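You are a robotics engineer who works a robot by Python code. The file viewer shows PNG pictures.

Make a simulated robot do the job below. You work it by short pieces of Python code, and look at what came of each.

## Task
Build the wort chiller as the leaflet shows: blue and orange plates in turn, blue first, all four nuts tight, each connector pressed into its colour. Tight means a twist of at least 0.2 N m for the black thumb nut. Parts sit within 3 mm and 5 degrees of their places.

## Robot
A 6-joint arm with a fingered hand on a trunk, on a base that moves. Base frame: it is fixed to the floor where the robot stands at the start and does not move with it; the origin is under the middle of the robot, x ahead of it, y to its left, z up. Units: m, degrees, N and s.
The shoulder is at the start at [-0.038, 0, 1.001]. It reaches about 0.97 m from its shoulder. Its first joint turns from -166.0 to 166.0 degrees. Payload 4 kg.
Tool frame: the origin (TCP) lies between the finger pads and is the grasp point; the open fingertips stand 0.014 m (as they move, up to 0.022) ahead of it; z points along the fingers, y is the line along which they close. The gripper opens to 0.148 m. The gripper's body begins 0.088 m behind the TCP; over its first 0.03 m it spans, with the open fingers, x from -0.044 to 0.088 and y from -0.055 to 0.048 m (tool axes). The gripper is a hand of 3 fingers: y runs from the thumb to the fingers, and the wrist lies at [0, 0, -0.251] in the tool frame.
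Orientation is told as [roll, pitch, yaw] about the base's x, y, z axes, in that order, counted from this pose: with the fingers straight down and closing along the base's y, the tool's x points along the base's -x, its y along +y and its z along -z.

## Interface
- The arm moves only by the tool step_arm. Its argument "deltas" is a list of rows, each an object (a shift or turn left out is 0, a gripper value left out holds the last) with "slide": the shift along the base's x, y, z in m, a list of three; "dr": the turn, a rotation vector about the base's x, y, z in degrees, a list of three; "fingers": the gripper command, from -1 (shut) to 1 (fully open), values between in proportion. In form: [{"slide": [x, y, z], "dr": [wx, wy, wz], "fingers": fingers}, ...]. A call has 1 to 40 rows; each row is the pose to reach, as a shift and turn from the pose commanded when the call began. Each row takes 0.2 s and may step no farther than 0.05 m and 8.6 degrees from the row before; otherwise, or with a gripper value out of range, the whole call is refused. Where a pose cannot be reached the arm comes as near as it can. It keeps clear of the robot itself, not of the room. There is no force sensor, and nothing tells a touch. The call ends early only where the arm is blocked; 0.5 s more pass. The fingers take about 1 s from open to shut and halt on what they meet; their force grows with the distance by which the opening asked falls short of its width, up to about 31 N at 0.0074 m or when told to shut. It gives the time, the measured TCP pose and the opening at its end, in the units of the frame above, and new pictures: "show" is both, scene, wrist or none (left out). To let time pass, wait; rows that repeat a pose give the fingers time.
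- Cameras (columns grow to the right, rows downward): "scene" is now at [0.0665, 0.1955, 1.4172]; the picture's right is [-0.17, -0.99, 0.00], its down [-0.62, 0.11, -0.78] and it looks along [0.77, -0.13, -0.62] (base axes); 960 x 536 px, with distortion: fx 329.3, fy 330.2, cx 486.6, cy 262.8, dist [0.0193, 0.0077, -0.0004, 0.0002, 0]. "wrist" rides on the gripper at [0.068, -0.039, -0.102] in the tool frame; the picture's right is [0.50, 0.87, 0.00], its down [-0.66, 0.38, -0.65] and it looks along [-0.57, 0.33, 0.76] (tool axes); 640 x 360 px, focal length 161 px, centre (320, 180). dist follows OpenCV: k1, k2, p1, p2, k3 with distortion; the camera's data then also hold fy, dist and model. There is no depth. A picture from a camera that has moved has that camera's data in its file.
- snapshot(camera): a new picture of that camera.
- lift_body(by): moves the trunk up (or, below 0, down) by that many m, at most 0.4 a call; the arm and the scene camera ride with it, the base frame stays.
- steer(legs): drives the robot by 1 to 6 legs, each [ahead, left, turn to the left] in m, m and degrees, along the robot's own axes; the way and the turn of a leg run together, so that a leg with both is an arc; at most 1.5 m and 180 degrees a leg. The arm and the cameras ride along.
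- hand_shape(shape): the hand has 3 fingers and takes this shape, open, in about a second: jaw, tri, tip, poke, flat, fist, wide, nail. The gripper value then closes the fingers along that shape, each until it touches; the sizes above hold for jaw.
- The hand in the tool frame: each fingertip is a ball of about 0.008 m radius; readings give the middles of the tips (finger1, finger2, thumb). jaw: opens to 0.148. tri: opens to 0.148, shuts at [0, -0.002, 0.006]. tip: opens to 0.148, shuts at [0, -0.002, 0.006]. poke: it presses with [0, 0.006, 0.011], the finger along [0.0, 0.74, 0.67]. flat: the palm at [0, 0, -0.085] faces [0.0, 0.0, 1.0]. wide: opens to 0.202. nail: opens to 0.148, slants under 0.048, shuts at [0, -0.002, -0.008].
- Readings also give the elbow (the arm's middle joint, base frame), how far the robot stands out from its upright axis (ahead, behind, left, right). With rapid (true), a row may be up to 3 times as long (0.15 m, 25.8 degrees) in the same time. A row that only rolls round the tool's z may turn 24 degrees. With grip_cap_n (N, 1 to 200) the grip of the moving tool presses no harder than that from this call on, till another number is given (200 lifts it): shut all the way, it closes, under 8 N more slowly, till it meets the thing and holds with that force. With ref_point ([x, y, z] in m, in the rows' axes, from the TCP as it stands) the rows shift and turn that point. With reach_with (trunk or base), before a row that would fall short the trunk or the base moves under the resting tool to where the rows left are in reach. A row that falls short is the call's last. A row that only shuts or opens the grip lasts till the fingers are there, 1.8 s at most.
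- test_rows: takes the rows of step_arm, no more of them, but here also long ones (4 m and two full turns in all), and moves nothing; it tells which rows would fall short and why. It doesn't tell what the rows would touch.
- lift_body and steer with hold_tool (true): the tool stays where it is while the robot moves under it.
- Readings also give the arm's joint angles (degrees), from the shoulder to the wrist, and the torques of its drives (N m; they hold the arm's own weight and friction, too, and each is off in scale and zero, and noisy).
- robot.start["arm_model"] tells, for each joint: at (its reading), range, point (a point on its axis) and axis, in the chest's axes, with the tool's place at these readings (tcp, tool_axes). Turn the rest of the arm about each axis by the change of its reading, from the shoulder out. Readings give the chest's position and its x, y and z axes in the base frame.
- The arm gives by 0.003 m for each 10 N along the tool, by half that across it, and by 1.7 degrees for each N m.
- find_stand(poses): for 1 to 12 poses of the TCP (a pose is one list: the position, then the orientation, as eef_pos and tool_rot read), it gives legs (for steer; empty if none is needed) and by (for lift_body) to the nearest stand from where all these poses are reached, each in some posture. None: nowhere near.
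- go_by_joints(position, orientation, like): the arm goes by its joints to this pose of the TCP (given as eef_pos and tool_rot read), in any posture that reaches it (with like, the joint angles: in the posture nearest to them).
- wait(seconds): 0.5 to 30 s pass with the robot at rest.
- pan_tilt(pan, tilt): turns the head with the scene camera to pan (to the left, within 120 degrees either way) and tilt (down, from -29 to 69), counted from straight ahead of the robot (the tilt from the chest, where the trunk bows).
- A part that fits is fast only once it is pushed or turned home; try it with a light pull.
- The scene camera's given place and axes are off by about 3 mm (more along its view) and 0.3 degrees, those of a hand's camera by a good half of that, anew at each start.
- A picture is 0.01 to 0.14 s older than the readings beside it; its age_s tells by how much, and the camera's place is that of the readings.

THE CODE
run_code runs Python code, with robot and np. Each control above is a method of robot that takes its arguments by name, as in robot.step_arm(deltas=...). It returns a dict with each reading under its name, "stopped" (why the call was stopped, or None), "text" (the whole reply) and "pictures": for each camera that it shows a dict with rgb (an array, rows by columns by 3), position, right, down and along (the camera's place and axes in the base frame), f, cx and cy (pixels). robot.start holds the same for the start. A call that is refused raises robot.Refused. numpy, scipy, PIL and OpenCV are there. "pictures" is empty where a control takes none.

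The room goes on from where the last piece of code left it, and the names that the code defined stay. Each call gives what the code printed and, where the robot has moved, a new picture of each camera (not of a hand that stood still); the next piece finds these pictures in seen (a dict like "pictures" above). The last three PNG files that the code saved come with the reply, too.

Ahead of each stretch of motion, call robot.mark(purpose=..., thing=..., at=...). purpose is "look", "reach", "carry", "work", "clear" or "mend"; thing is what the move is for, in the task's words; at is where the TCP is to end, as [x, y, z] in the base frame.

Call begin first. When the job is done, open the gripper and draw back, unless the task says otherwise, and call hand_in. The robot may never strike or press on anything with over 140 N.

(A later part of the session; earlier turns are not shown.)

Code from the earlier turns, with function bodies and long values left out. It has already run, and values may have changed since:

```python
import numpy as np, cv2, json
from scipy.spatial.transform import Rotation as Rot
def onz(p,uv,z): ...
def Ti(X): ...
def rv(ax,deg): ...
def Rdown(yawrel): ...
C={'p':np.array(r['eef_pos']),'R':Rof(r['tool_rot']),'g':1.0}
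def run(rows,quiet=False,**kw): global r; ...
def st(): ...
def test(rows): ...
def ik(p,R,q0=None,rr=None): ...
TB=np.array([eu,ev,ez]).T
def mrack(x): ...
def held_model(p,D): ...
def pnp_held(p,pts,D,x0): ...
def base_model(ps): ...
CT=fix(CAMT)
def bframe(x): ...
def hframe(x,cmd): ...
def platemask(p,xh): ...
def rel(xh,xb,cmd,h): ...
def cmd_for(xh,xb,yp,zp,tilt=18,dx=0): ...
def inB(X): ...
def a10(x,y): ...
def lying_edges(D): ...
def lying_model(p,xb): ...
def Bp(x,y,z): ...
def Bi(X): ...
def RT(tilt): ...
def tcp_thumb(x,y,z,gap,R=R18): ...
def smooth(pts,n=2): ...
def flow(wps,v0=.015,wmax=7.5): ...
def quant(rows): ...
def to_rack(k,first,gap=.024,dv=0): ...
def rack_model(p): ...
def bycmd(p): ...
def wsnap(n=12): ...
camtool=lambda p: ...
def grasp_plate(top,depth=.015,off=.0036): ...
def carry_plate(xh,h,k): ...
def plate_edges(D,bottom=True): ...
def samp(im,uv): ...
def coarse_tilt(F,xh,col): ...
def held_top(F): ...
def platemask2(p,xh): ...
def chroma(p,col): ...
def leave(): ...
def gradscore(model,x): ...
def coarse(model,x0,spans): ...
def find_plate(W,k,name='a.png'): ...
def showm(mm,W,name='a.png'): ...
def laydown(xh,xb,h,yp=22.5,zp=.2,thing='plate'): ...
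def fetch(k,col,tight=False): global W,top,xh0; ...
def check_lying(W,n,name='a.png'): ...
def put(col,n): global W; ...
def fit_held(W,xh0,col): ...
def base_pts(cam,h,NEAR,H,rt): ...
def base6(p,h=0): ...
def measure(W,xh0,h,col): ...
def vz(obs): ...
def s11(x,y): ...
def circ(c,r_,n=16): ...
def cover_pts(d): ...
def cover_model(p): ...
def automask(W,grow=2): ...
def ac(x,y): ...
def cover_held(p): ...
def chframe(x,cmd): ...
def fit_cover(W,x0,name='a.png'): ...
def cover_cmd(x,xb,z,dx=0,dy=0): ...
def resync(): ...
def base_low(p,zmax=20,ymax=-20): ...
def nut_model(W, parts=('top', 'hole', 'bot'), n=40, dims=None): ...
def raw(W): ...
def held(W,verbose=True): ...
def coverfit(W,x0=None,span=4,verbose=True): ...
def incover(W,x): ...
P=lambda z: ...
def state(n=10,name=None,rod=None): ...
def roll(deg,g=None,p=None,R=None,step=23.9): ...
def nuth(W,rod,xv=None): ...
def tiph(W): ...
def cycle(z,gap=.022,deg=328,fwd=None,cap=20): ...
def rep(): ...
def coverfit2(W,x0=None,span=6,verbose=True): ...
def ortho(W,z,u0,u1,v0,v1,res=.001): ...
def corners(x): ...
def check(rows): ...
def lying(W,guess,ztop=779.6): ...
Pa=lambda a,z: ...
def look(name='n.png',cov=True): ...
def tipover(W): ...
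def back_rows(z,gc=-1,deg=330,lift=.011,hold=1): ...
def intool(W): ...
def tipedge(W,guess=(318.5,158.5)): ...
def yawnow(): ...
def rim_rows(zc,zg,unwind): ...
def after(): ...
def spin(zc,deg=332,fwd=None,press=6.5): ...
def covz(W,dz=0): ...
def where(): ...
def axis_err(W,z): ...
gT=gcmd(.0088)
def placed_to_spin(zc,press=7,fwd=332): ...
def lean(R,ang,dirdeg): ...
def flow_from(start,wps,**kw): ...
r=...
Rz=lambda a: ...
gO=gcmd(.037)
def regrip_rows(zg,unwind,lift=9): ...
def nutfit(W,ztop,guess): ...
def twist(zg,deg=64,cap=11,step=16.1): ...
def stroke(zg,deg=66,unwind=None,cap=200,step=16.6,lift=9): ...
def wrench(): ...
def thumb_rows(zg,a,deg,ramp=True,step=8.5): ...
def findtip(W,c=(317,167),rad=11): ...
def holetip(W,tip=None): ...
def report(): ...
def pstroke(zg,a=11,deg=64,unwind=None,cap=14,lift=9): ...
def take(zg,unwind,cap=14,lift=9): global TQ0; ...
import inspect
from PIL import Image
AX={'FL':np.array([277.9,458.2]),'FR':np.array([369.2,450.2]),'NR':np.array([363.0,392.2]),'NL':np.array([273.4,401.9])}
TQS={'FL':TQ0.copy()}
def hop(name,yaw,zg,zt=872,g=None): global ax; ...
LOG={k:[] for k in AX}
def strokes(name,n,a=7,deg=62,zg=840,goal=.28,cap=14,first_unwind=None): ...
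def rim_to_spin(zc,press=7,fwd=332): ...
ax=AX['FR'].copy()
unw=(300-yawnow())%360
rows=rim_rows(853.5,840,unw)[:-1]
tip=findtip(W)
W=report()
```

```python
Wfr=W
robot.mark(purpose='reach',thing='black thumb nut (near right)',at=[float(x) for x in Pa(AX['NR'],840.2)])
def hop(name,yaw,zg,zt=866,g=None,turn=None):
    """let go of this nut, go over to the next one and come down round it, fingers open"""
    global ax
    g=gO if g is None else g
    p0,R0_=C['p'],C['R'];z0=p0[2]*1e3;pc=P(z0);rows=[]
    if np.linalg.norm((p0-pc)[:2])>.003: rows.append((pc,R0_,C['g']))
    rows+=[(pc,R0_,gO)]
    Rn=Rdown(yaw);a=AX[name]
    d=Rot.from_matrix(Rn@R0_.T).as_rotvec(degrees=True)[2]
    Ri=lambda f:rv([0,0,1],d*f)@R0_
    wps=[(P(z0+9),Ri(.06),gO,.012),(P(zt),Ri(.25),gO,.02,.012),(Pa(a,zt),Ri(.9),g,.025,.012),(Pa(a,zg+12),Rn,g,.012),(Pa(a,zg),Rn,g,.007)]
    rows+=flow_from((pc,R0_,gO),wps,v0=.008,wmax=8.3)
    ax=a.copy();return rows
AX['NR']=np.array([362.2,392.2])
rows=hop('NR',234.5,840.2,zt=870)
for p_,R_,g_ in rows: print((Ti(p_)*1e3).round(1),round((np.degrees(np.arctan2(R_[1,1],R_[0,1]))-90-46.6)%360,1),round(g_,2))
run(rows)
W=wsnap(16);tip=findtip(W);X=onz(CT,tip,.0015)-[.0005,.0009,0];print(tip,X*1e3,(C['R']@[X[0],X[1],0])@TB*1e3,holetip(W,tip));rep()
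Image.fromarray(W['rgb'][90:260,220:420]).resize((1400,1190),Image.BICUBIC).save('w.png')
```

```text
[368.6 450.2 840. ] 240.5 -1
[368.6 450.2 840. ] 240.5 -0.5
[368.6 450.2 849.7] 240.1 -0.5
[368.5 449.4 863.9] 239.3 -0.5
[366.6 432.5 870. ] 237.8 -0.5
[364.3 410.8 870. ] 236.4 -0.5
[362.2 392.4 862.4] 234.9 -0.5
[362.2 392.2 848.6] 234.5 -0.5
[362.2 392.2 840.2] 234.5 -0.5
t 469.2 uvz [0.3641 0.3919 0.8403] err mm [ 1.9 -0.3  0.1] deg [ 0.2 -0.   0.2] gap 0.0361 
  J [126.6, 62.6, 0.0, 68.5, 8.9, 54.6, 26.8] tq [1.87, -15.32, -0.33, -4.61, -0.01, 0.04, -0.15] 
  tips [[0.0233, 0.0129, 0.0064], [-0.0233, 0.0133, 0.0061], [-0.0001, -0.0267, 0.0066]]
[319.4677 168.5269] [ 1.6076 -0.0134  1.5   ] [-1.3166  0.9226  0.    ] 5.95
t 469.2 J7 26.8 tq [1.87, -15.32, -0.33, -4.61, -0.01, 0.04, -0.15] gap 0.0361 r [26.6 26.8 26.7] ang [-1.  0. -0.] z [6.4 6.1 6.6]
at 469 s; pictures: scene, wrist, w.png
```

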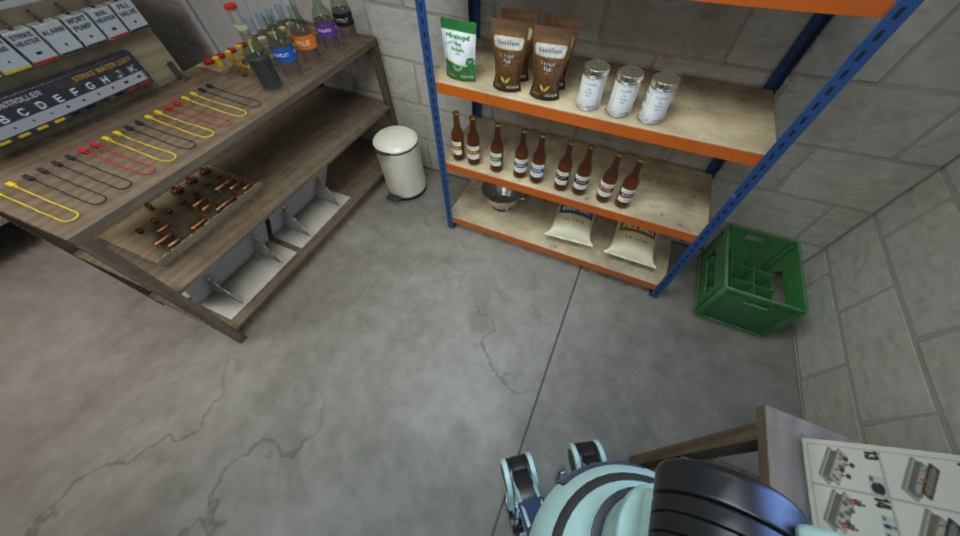

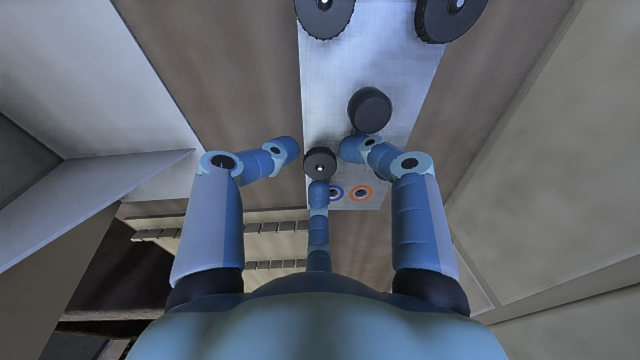

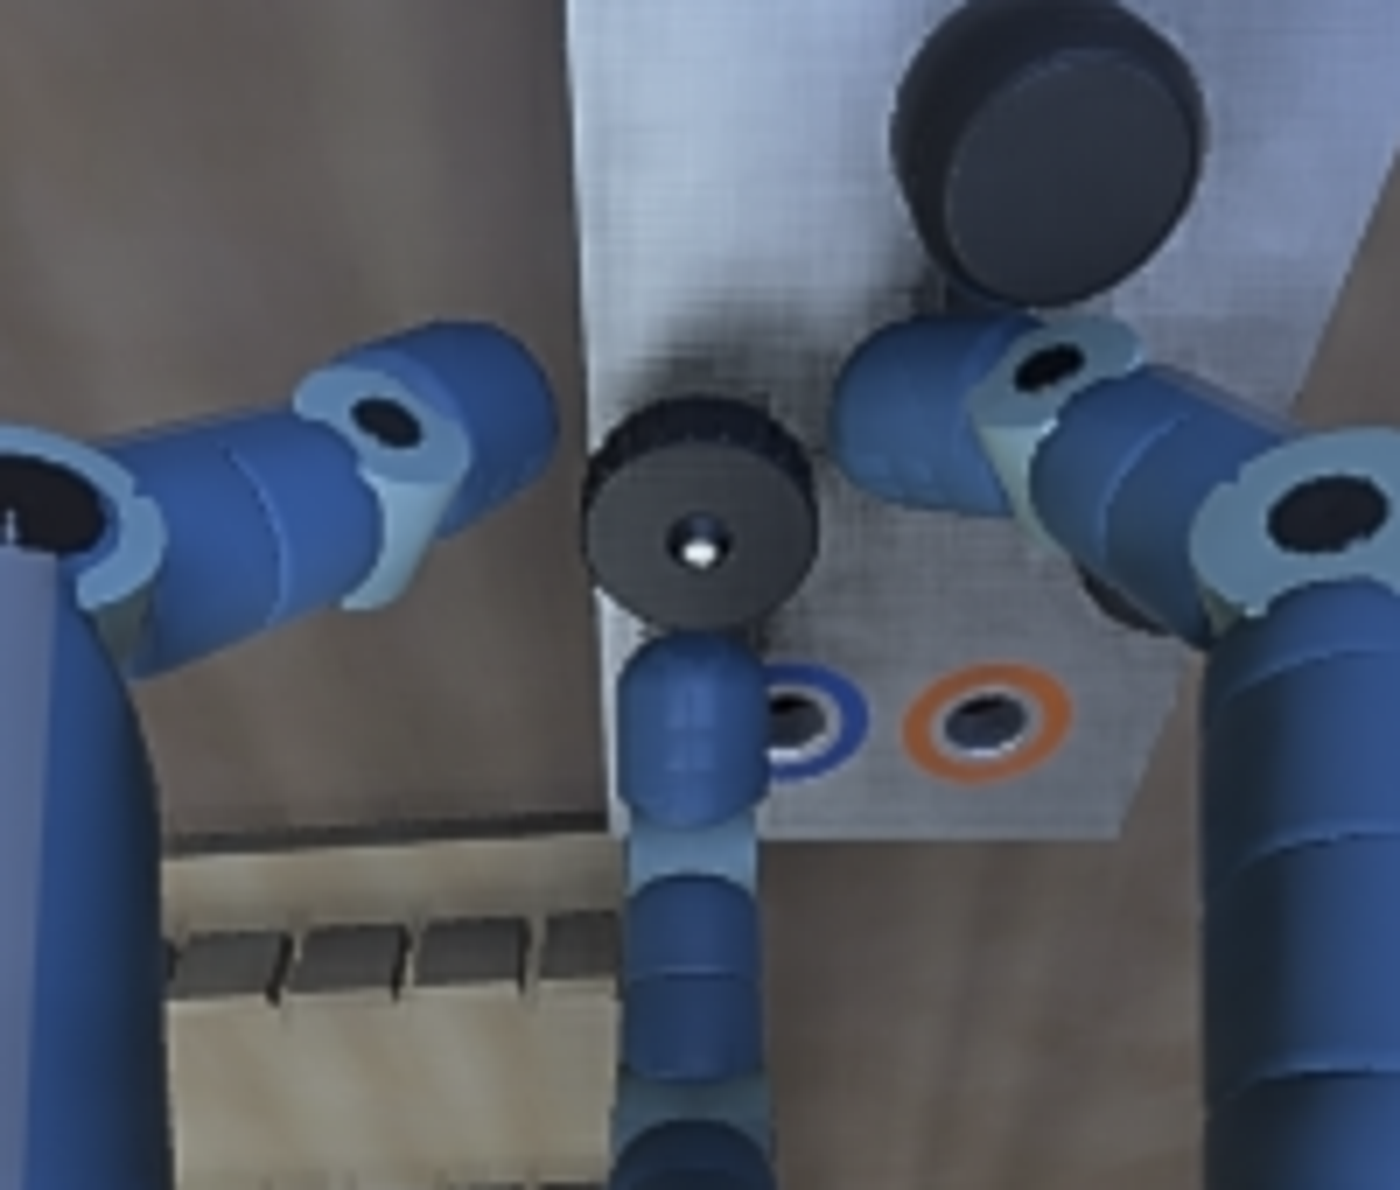

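```python
TQ0=np.array(r['joint torques']);TQS['NR']=TQ0.copy();Wnr0=W
robot.mark(purpose='work',thing='black thumb nut (near right)',at=[float(x) for x in P(840)])
def tighten(name,a=7,parts=(25.4,17,17),goal=.3,zg=840):
    tot=0
    for i,d in enumerate(parts):
        run(thumb_rows(zg,a,d,ramp=(i==0)),quiet=True);tot+=d;W=report();LOG[name].append(round(W['T'],2))
        if W['T']>=goal: break
    print('turned',tot,'yaw',round(yawnow(),1));return W
run([(P(840),C['R'],-1)],quiet=True,grip_cap_n=14);rep()
W=tighten('NR',parts=(25.4,34))
Image.fromarray(W['rgb'][90:260,220:420]).resize((1000,850),Image.BICUBIC).save('w.png')
```

```text
t 470.5 J7 26.8 tq [2.15, -16.14, -0.34, -5.96, 0.02, -0.53, -0.08] gap 0.0212 r [20.  17.5 16.6] ang [0. 1. 0.] z [4.7 4.8 5.9]
t 471.8 J7 50.5 tq [3.99, -17.51, -0.36, -10.9, -0.16, -3.76, 0.63] gap 0.0207 r [22.4 11.4 20.6] ang [-17.   0.  -2.] z [4.6 2.8 7.4]
   F [ -3.5 -15.1   1.5] nut in tool [ 6. -3.] J7 0.71 nut torque 0.61 hole-tip 6.4
turned 25.4 yaw 209.1
at 472 s; pictures: scene, wrist, w.png
```

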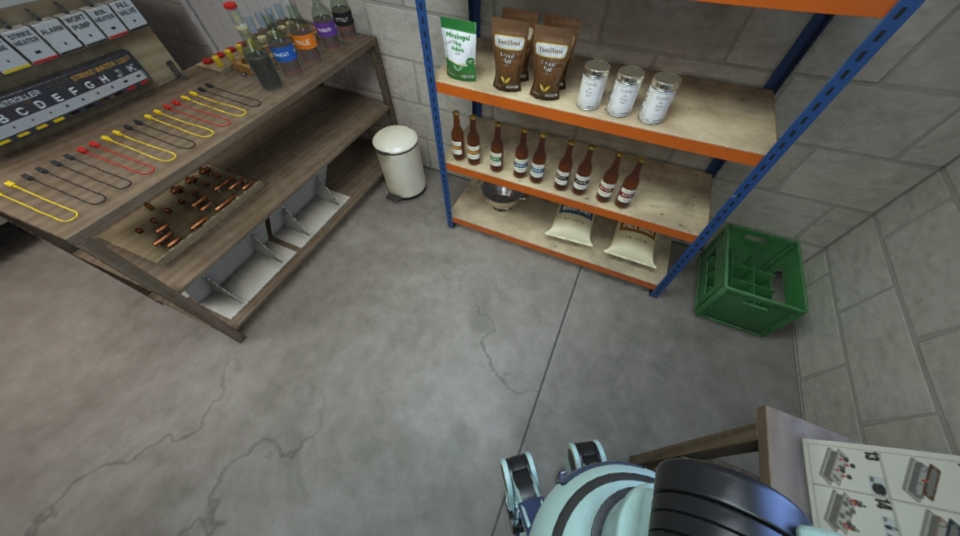

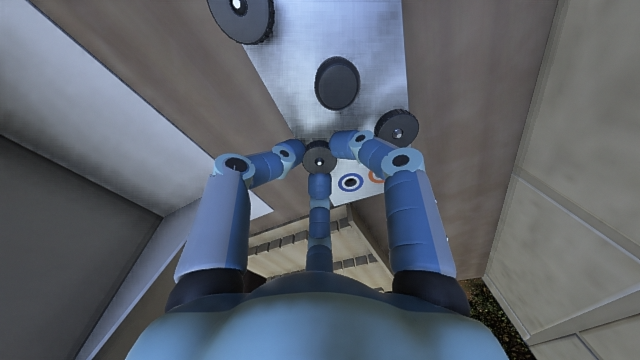

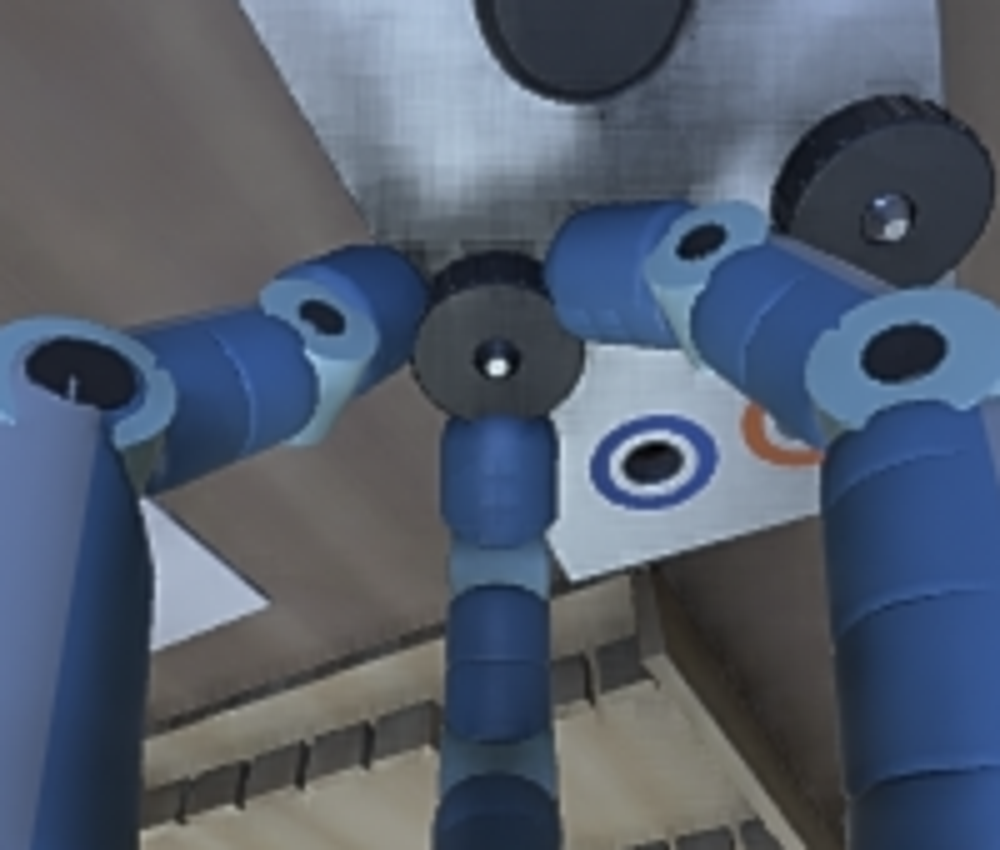

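```python
Wnr1=W
W=wsnap(20)
im=np.clip((W['f32'][100:185,325:425]/255)**.7*255,0,255).astype(np.uint8)
Image.fromarray(im).resize((1500,1275),Image.BICUBIC).save('w.png')
# hub of finger 1's last joint, at a few heights
for z in (838,840,842,844): print(z,(Ti(onz(W,(360,138),z*1e-3))*1e3).round(1),(Ti(onz(W,(373,135),z*1e-3))*1e3).round(1))
for z in (835,836): print('FR tip/centre',(Ti(onz(W,(397.4,133.2),z*1e-3))*1e3).round(1),'NR',(Ti(onz(W,(319.4,161.3),z*1e-3))*1e3).round(1))
st()
```

```text
838 [359.3 433.4 838. ] [361.8 441.8 838. ]
840 [358.2 433.4 840. ] [360.6 441.7 840. ]
842 [357.1 433.4 842. ] [359.5 441.6 842. ]
844 [356.  433.5 844. ] [358.3 441.5 844. ]
FR tip/centre [371.  457.1 835. ] NR [363.3 398.1 835. ]
FR tip/centre [370.4 456.9 836. ] NR [362.7 398.5 836. ]
t 471.8 uvz [0.3685 0.3897 0.8396] err mm [ 0.2 -5.9 -0.4] deg [-0.2  0.2  1.2] gap 0.0207 
  J [127.1, 63.0, 0.0, 68.1, 9.1, 55.2, 50.5] tq [3.99, -17.51, -0.36, -10.9, -0.16, -3.76, 0.63] 
  tips [[0.0218, 0.005, 0.0046], [-0.0099, 0.0057, 0.0028], [-0.0007, -0.0206, 0.0074]]
at 472 s; pictures: w.png
```

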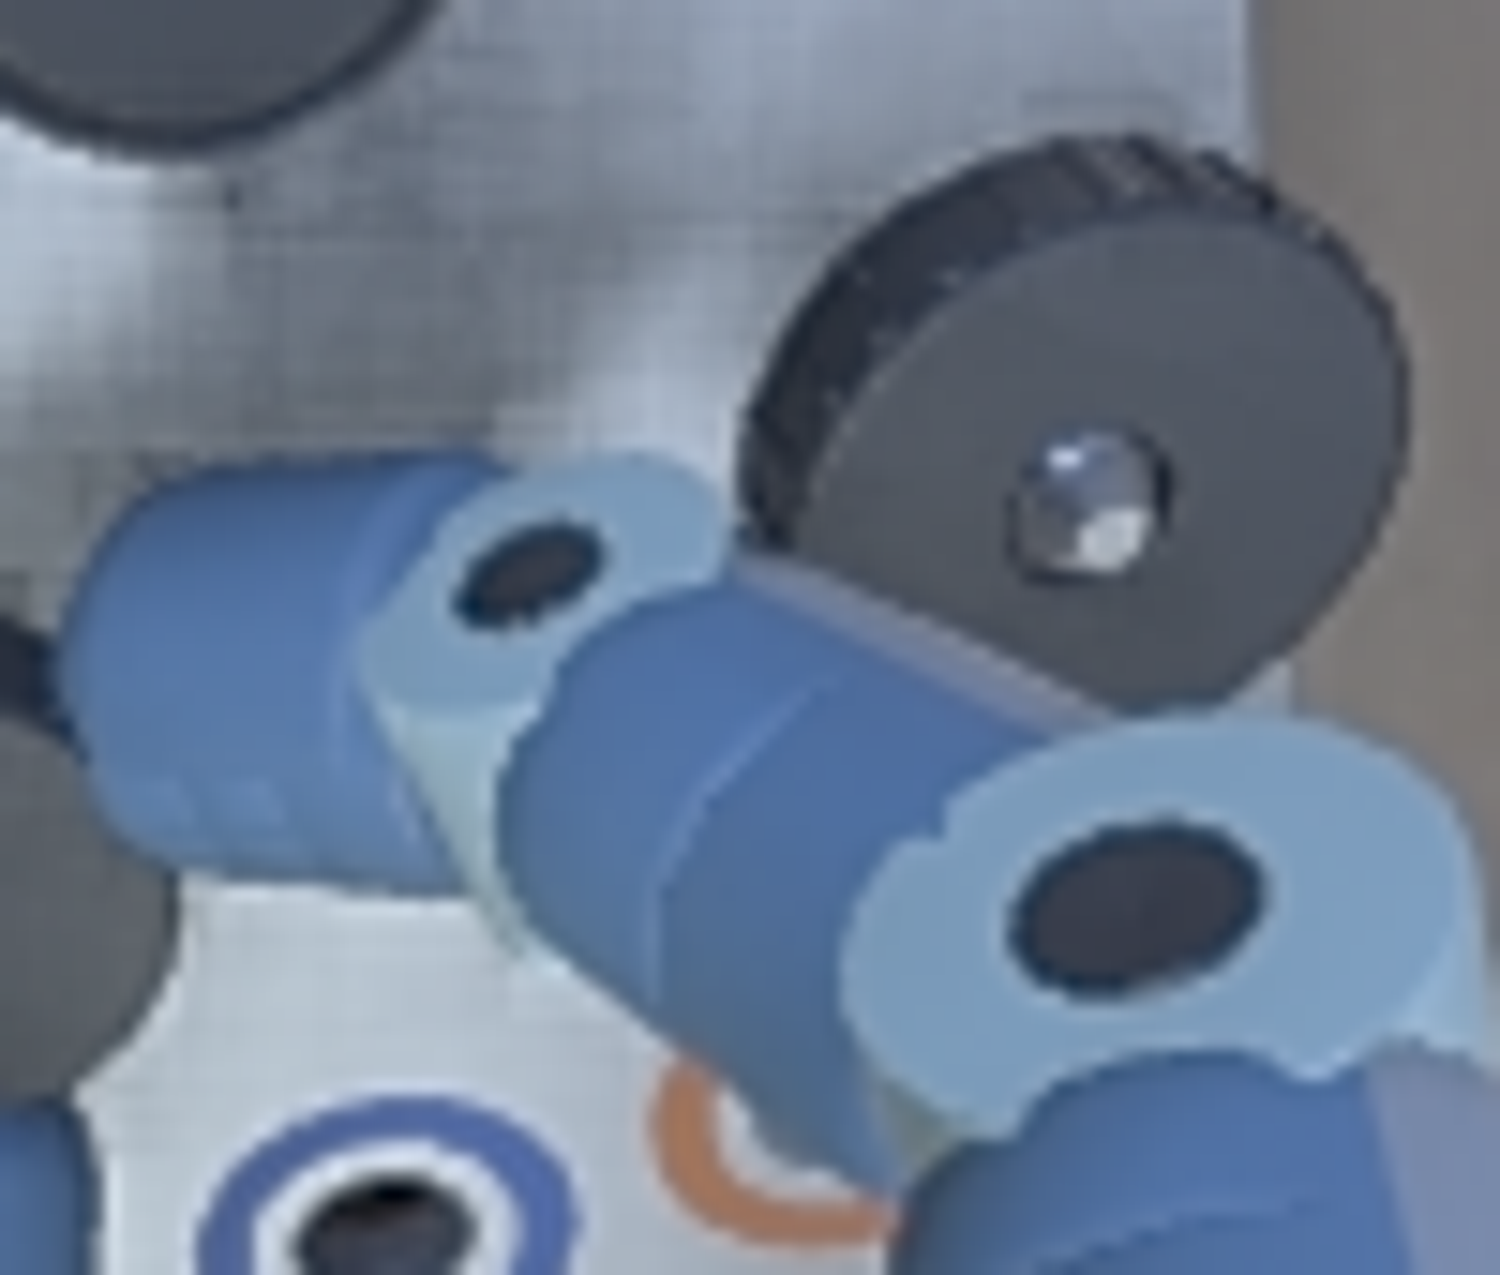

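```python
run(thumb_rows(840,4,25,ramp=False),quiet=True);W=report();LOG['NR'].append(round(W['T'],2));st()
Image.fromarray(W['rgb'][90:260,220:420]).resize((1000,850),Image.BICUBIC).save('w.png')
```

```text
t 472.9 J7 76.2 tq [4.27, -16.83, -0.31, -10.13, -0.45, -3.38, 0.16] gap 0.0194 r [20.6  8.6 16.8] ang [-16.   7.  -1.] z [6.  0.5 6.7]
   F [ -4.3 -13.4   1.9] nut in tool [ 7.1 -1.5] J7 0.24 nut torque 0.18 hole-tip 6.2
t 472.9 uvz [0.3648 0.3867 0.8396] err mm [-1.4 -5.8 -0.4] deg [-0.6 -0.   0.8] gap 0.0194 
  J [126.8, 62.6, 0.0, 68.8, 8.9, 55.1, 76.2] tq [4.27, -16.83, -0.31, -10.13, -0.45, -3.38, 0.16] 
  tips [[0.02, 0.0049, 0.006], [-0.0079, 0.0034, 0.0005], [-0.0003, -0.0168, 0.0067]]
at 473 s; pictures: scene, wrist, w.png
```

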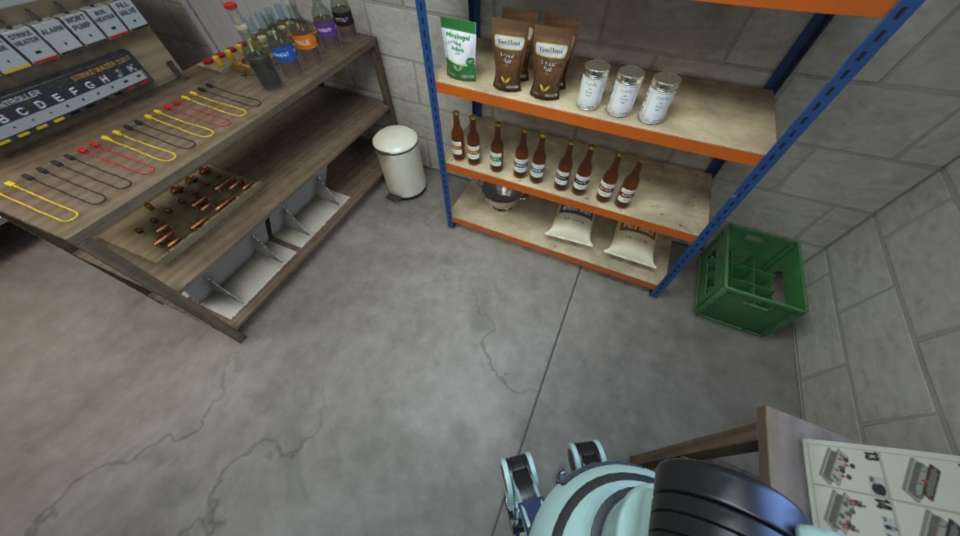

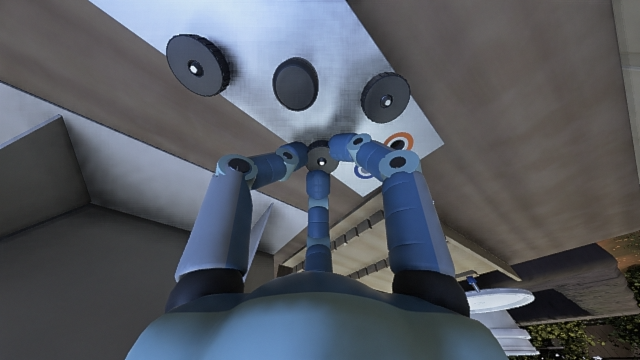

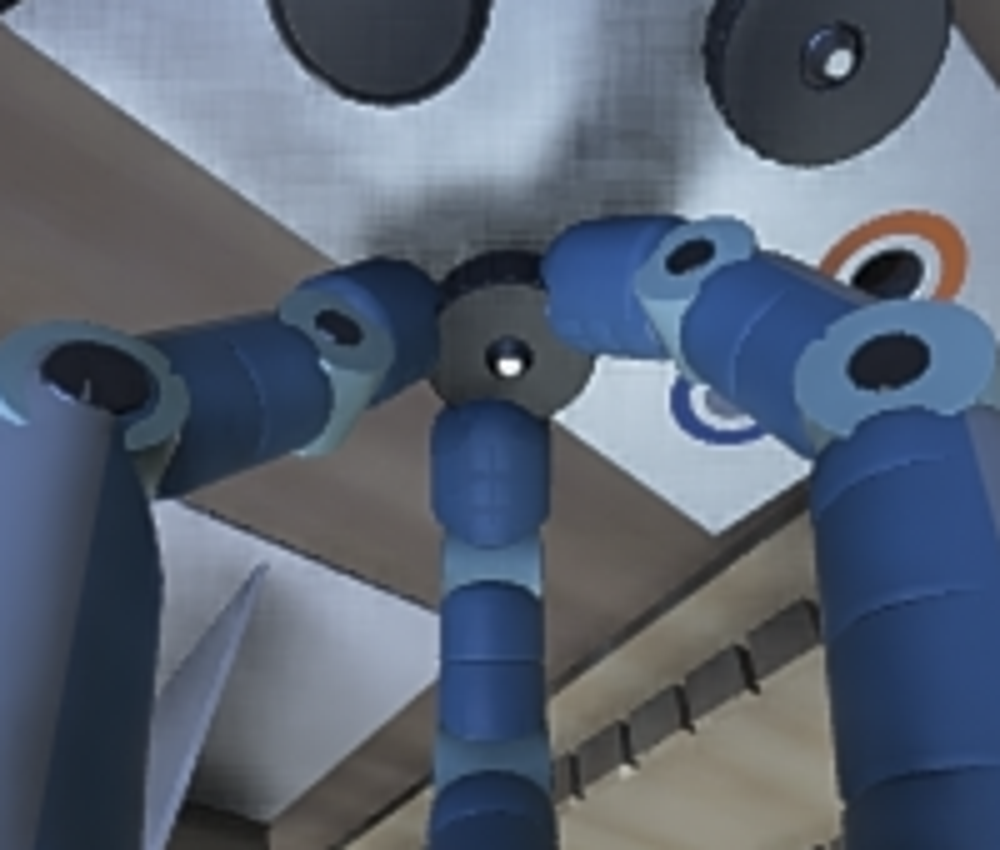

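```python
AX['NR']=np.array([362.3,392.6]);ax=AX['NR'].copy()
take(840.2,236-yawnow(),cap=14);st()
W=wsnap(8);tip=findtip(W);X=onz(CT,tip,.0015)-[.0005,.0009,0];print(tip,X*1e3)
run(thumb_rows(840.2,6,15),quiet=True);W=report();LOG['NR'].append(round(W['T'],2));st()
Image.fromarray(W['rgb'][90:260,220:420]).resize((1000,850),Image.BICUBIC).save('w.png')
```

```text
t 476.2 J7 25.3 tq [1.88, -15.62, -0.31, -5.83, 0.06, -0.48, -0.11] gap 0.0195 r [20.8 17.2 18.5] ang [ 4.  0. -0.] z [6.1 5.3 7.2]
t 476.2 uvz [0.3631 0.3934 0.8411] err mm [0.8 0.8 0.9] deg [ 0.1 -0.1 -0.1] gap 0.0195 
  J [126.6, 62.7, 0.0, 68.2, 9.0, 54.8, 25.3] tq [1.88, -15.62, -0.31, -5.83, 0.06, -0.48, -0.11] 
  tips [[0.0173, 0.0115, 0.0061], [-0.015, 0.0085, 0.0053], [-0.0001, -0.0185, 0.0072]]
[319.958  168.5999] [1.7413 0.36   1.5   ]
t 477.2 J7 39.7 tq [5.65, -16.46, -0.36, -8.12, -1.01, -1.75, 0.02] gap 0.0195 r [18.9 15.6 19.5] ang [-14.  -2.   1.] z [5.4 4.6 7.2]
   F [-6.  -6.6 -0.7] nut in tool [ 1.4 -1.6] J7 0.1 nut torque 0.09 hole-tip 5.4
t 477.2 uvz [0.3656 0.3929 0.8391] err mm [-1.2 -3.6 -1.1] deg [-0.2  0.1  0.4] gap 0.0195 
  J [126.9, 63.4, 0.0, 67.1, 9.1, 55.6, 39.7] tq [5.65, -16.46, -0.36, -8.12, -1.01, -1.75, 0.02] 
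  tips [[0.0182, 0.0052, 0.0054], [-0.0133, 0.0082, 0.0046], [0.0005, -0.0195, 0.0072]]
at 477 s; pictures: scene, wrist, w.png
```

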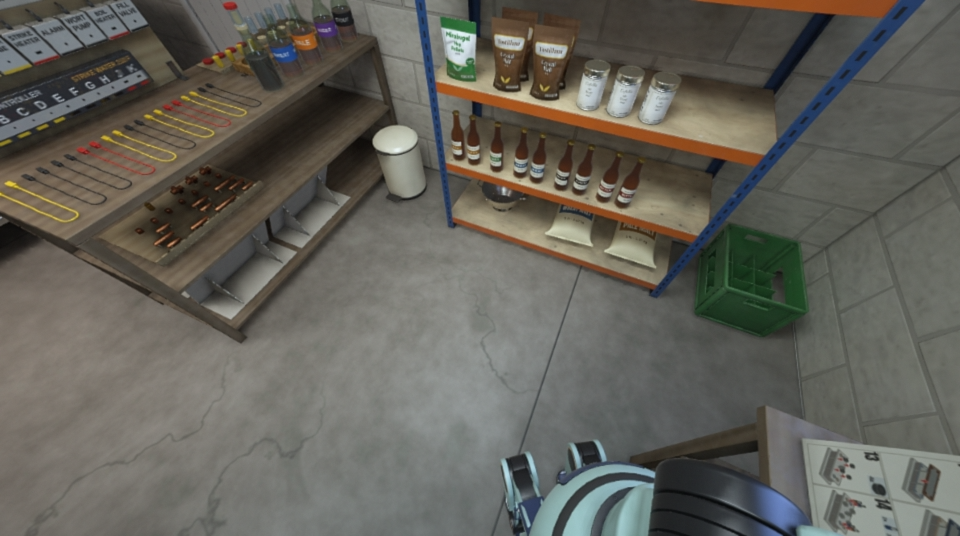

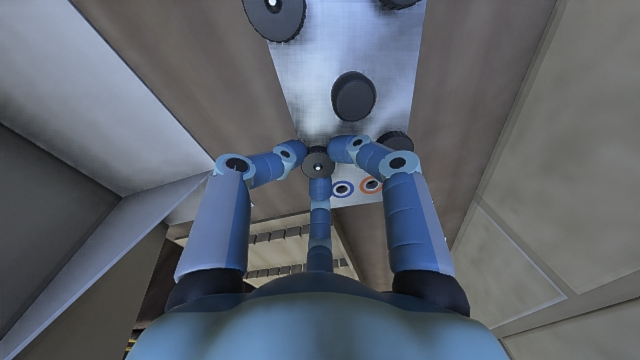

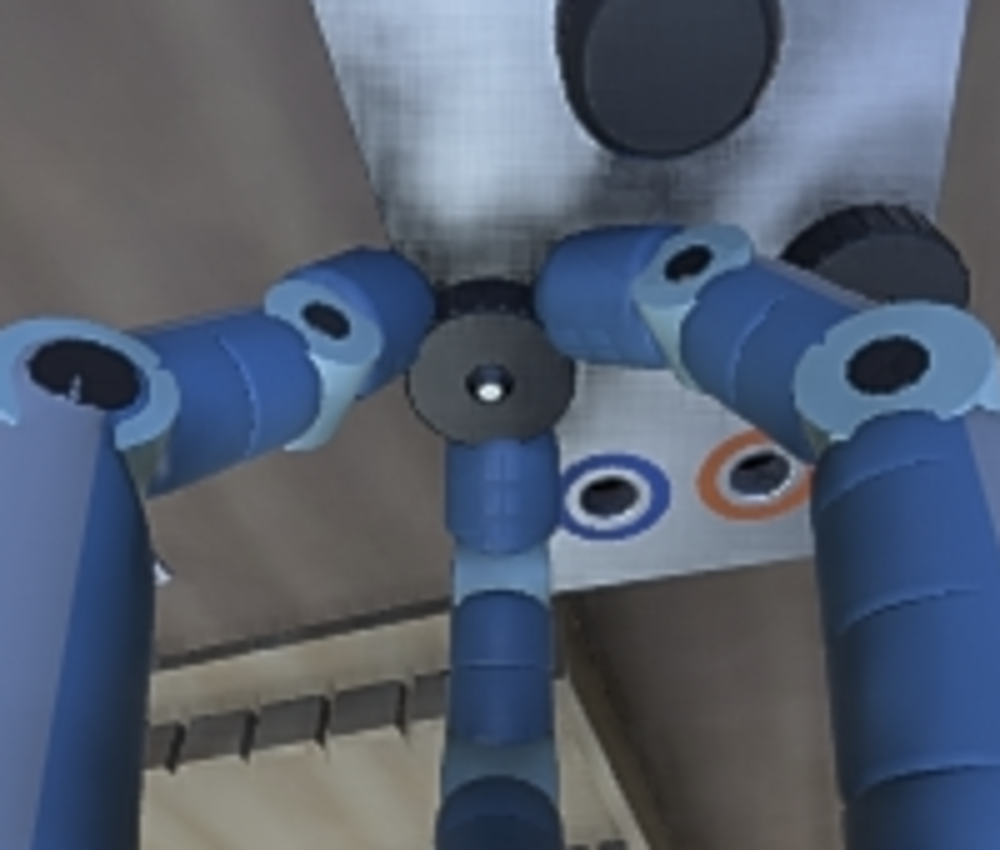

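```python
Wnr3=wsnap(24)
def bigcrop(W,c,h=28,s=12,gam=.55):
    x,y=int(c[0]),int(c[1]);im=np.clip((W['f32'][y-h:y+h,x-h:x+h]/255)**gam*300,0,255).astype(np.uint8)
    return np.array(Image.fromarray(im).resize((2*h*s,2*h*s),Image.BICUBIC))
a=np.hstack([bigcrop(Wnr0,(319,163),24,13),bigcrop(Wnr1,(319,158),24,13),bigcrop(Wnr3,(318,163),24,13)])
b=np.hstack([bigcrop(Wnr1,(243,40),39,8),bigcrop(Wnr3,(274,40),39,8),bigcrop(Wnr0,(450,40),39,8)])
Image.fromarray(np.vstack([a,b])).save('w.png')
```

```text
at 477 s; pictures: w.png
```

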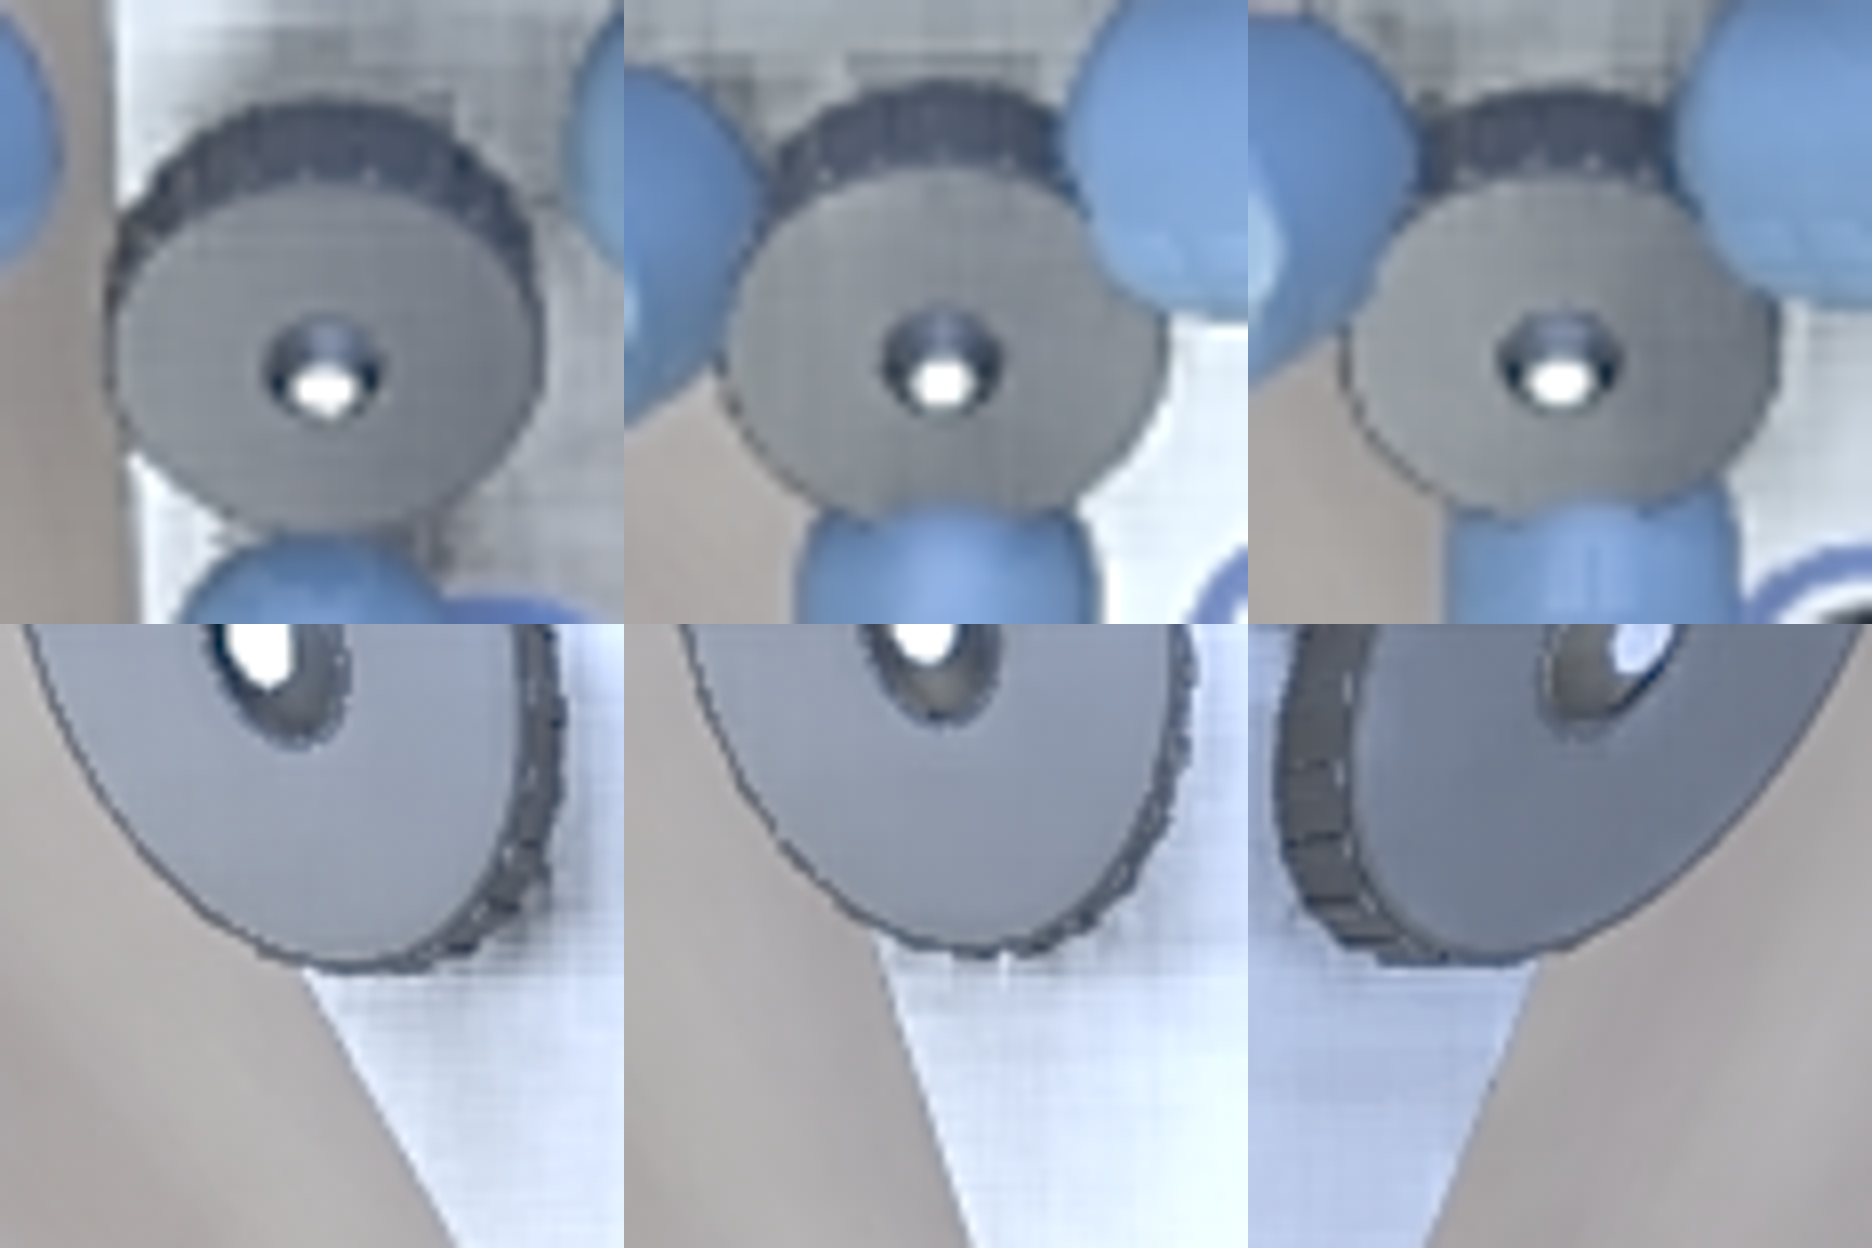

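```python
def rel(W):
    tip=findtip(W);X=(onz(CT,tip,.0015)-[.0005,.0009,0])[:2]*1e3;tp=np.array(r['fingertips'])[:,:2]*1e3-X
    print('   tips round the nut: r',np.hypot(*tp.T).round(1),'ang',((np.degrees(np.arctan2(tp[:,1],tp[:,0]))-[30,150,-90]+180)%360-180).round(0),'z',round(r['eef_pos'][2]*1e3,1))
run(thumb_rows(841,7,8.4,ramp=False),quiet=True);W=report();rel(W);LOG['NR'].append(round(W['T'],2))
Image.fromarray(W['rgb'][90:260,220:420]).resize((1000,850),Image.BICUBIC).save('w.png')
```

```text
t 477.8 J7 47.3 tq [4.58, -16.99, -0.31, -9.11, -0.59, -2.7, 0.33] gap 0.019 r [18.2 12.1 20.6] ang [ 3. -4.  1.] z [5.  2.9 7.3]
   F [ -4.6 -10.5   0.6] nut in tool [ 3.5 -3.8] J7 0.41 nut torque 0.35 hole-tip 6.5
   tips round the nut: r [18.  17.2 17.2] ang [ 19.  -8. -11.] z 840.7
at 478 s; pictures: scene, wrist, w.png
```

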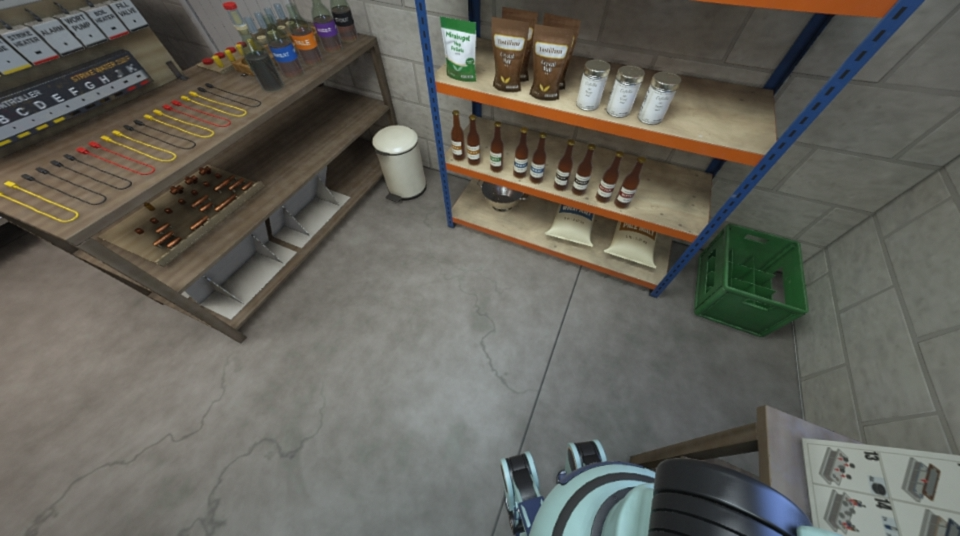

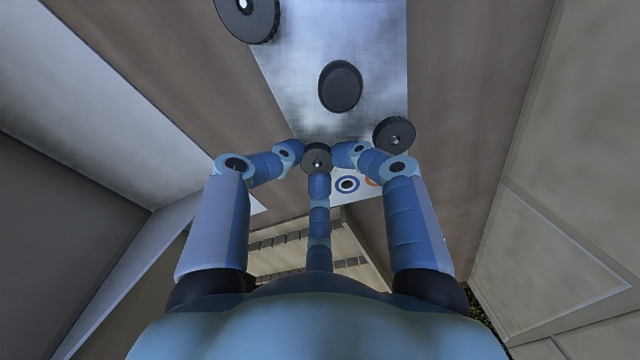

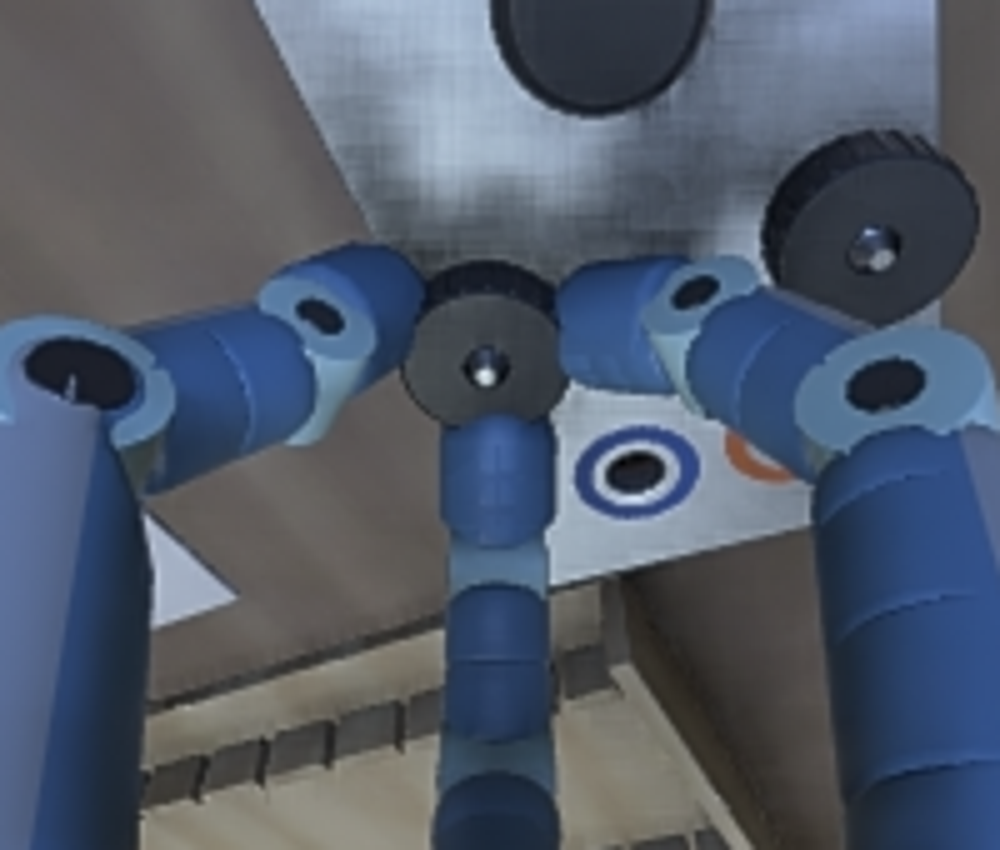

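```python
AX['NL']=np.array([271.2,401.8]);zc=855.6
robot.mark(purpose='reach',thing='black thumb nut (near left)',at=[float(x) for x in Pa(AX['NL'],zc+4)])
p0,R0_=C['p'],C['R'];pc=P(841);rows=[(pc,R0_,-1),(pc,R0_,gO)]
Ri=lambda d:rv([0,0,1],d)@R0_
wps=[(P(850),Ri(5),gO,.012),(P(871),Ri(18),gO,.02,.012),(Pa(AX['NL'],871),Ri(58),gT,.025,.012),(Pa(AX['NL'],zc+4),Ri(66),gT,.01)]
rows+=flow_from((pc,R0_,gO),wps,v0=.008,wmax=8.3);ax=AX['NL'].copy()
tot=r['joint angles'][6]+9+166.3   # the first joint gives back about 9 degrees
rows+=roll(-(tot-66),gT,rows[-1][0],rows[-1][1],step=23.95)
for p_,R_,g_ in rows: print((Ti(p_)*1e3).round(1),round((np.degrees(np.arctan2(R_[1,1],R_[0,1]))-90-46.6)%360,1),round(g_,2))
q=np.array(r['joint angles']);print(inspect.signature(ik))
print(test(rows))
```

```text
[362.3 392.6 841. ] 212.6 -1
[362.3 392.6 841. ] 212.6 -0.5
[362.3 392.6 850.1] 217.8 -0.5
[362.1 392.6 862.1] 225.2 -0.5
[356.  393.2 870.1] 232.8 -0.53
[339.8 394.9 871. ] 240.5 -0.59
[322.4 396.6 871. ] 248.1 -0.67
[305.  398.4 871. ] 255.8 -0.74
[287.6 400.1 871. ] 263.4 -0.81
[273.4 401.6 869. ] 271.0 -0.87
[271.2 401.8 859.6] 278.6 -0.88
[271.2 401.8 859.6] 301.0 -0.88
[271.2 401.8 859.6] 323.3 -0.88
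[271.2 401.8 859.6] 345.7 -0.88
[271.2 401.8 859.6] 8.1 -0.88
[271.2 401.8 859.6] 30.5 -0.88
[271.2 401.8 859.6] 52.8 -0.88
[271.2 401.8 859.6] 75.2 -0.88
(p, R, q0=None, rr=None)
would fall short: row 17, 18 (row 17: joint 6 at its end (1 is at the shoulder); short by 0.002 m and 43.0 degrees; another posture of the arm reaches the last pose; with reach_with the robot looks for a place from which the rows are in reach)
at 478 s; pictures: scene, wrist
```

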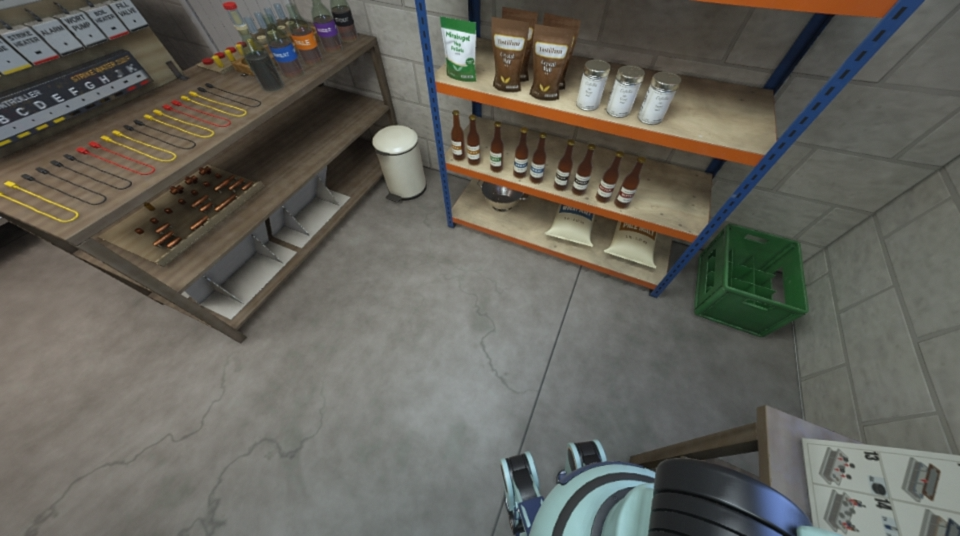

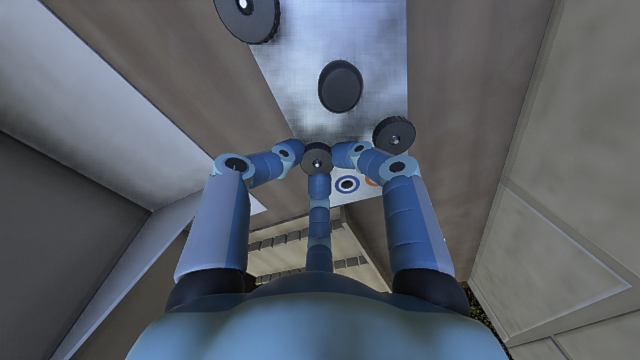

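```python
q=np.array(r['joint angles'],float)
for p_,R_,g_ in rows:
    o=ik(p_,R_,q);q=o[0] if isinstance(o,tuple) else o
print(np.round(q,1))
assert -167<q[6]<-160
run(rows)
W=wsnap(12);print(camtool(W))
Image.fromarray(W['rgb'][110:230,240:400]).resize((1280,960),Image.BICUBIC).save('w.png')
```

```text
[ 118.7   62.     0.    64.     9.4   58.8 -165.6]
t 482.5 uvz [0.2733 0.4019 0.8588] err mm [ 2.1  0.1 -0.8] deg [-0.4 -0.2  0.3] gap 0.0087 
  J [118.8, 62.1, 0.0, 64.1, 9.2, 59.0, -165.8] tq [2.27, -17.63, -0.36, -6.52, -0.01, -0.12, -0.08] 
  tips [[0.0113, 0.0065, 0.0065], [-0.0101, 0.0063, 0.0058], [0.0002, -0.0126, 0.0057]]
[ 1.4  0.9 -0.8]
at 482 s; pictures: scene, wrist, w.png
```

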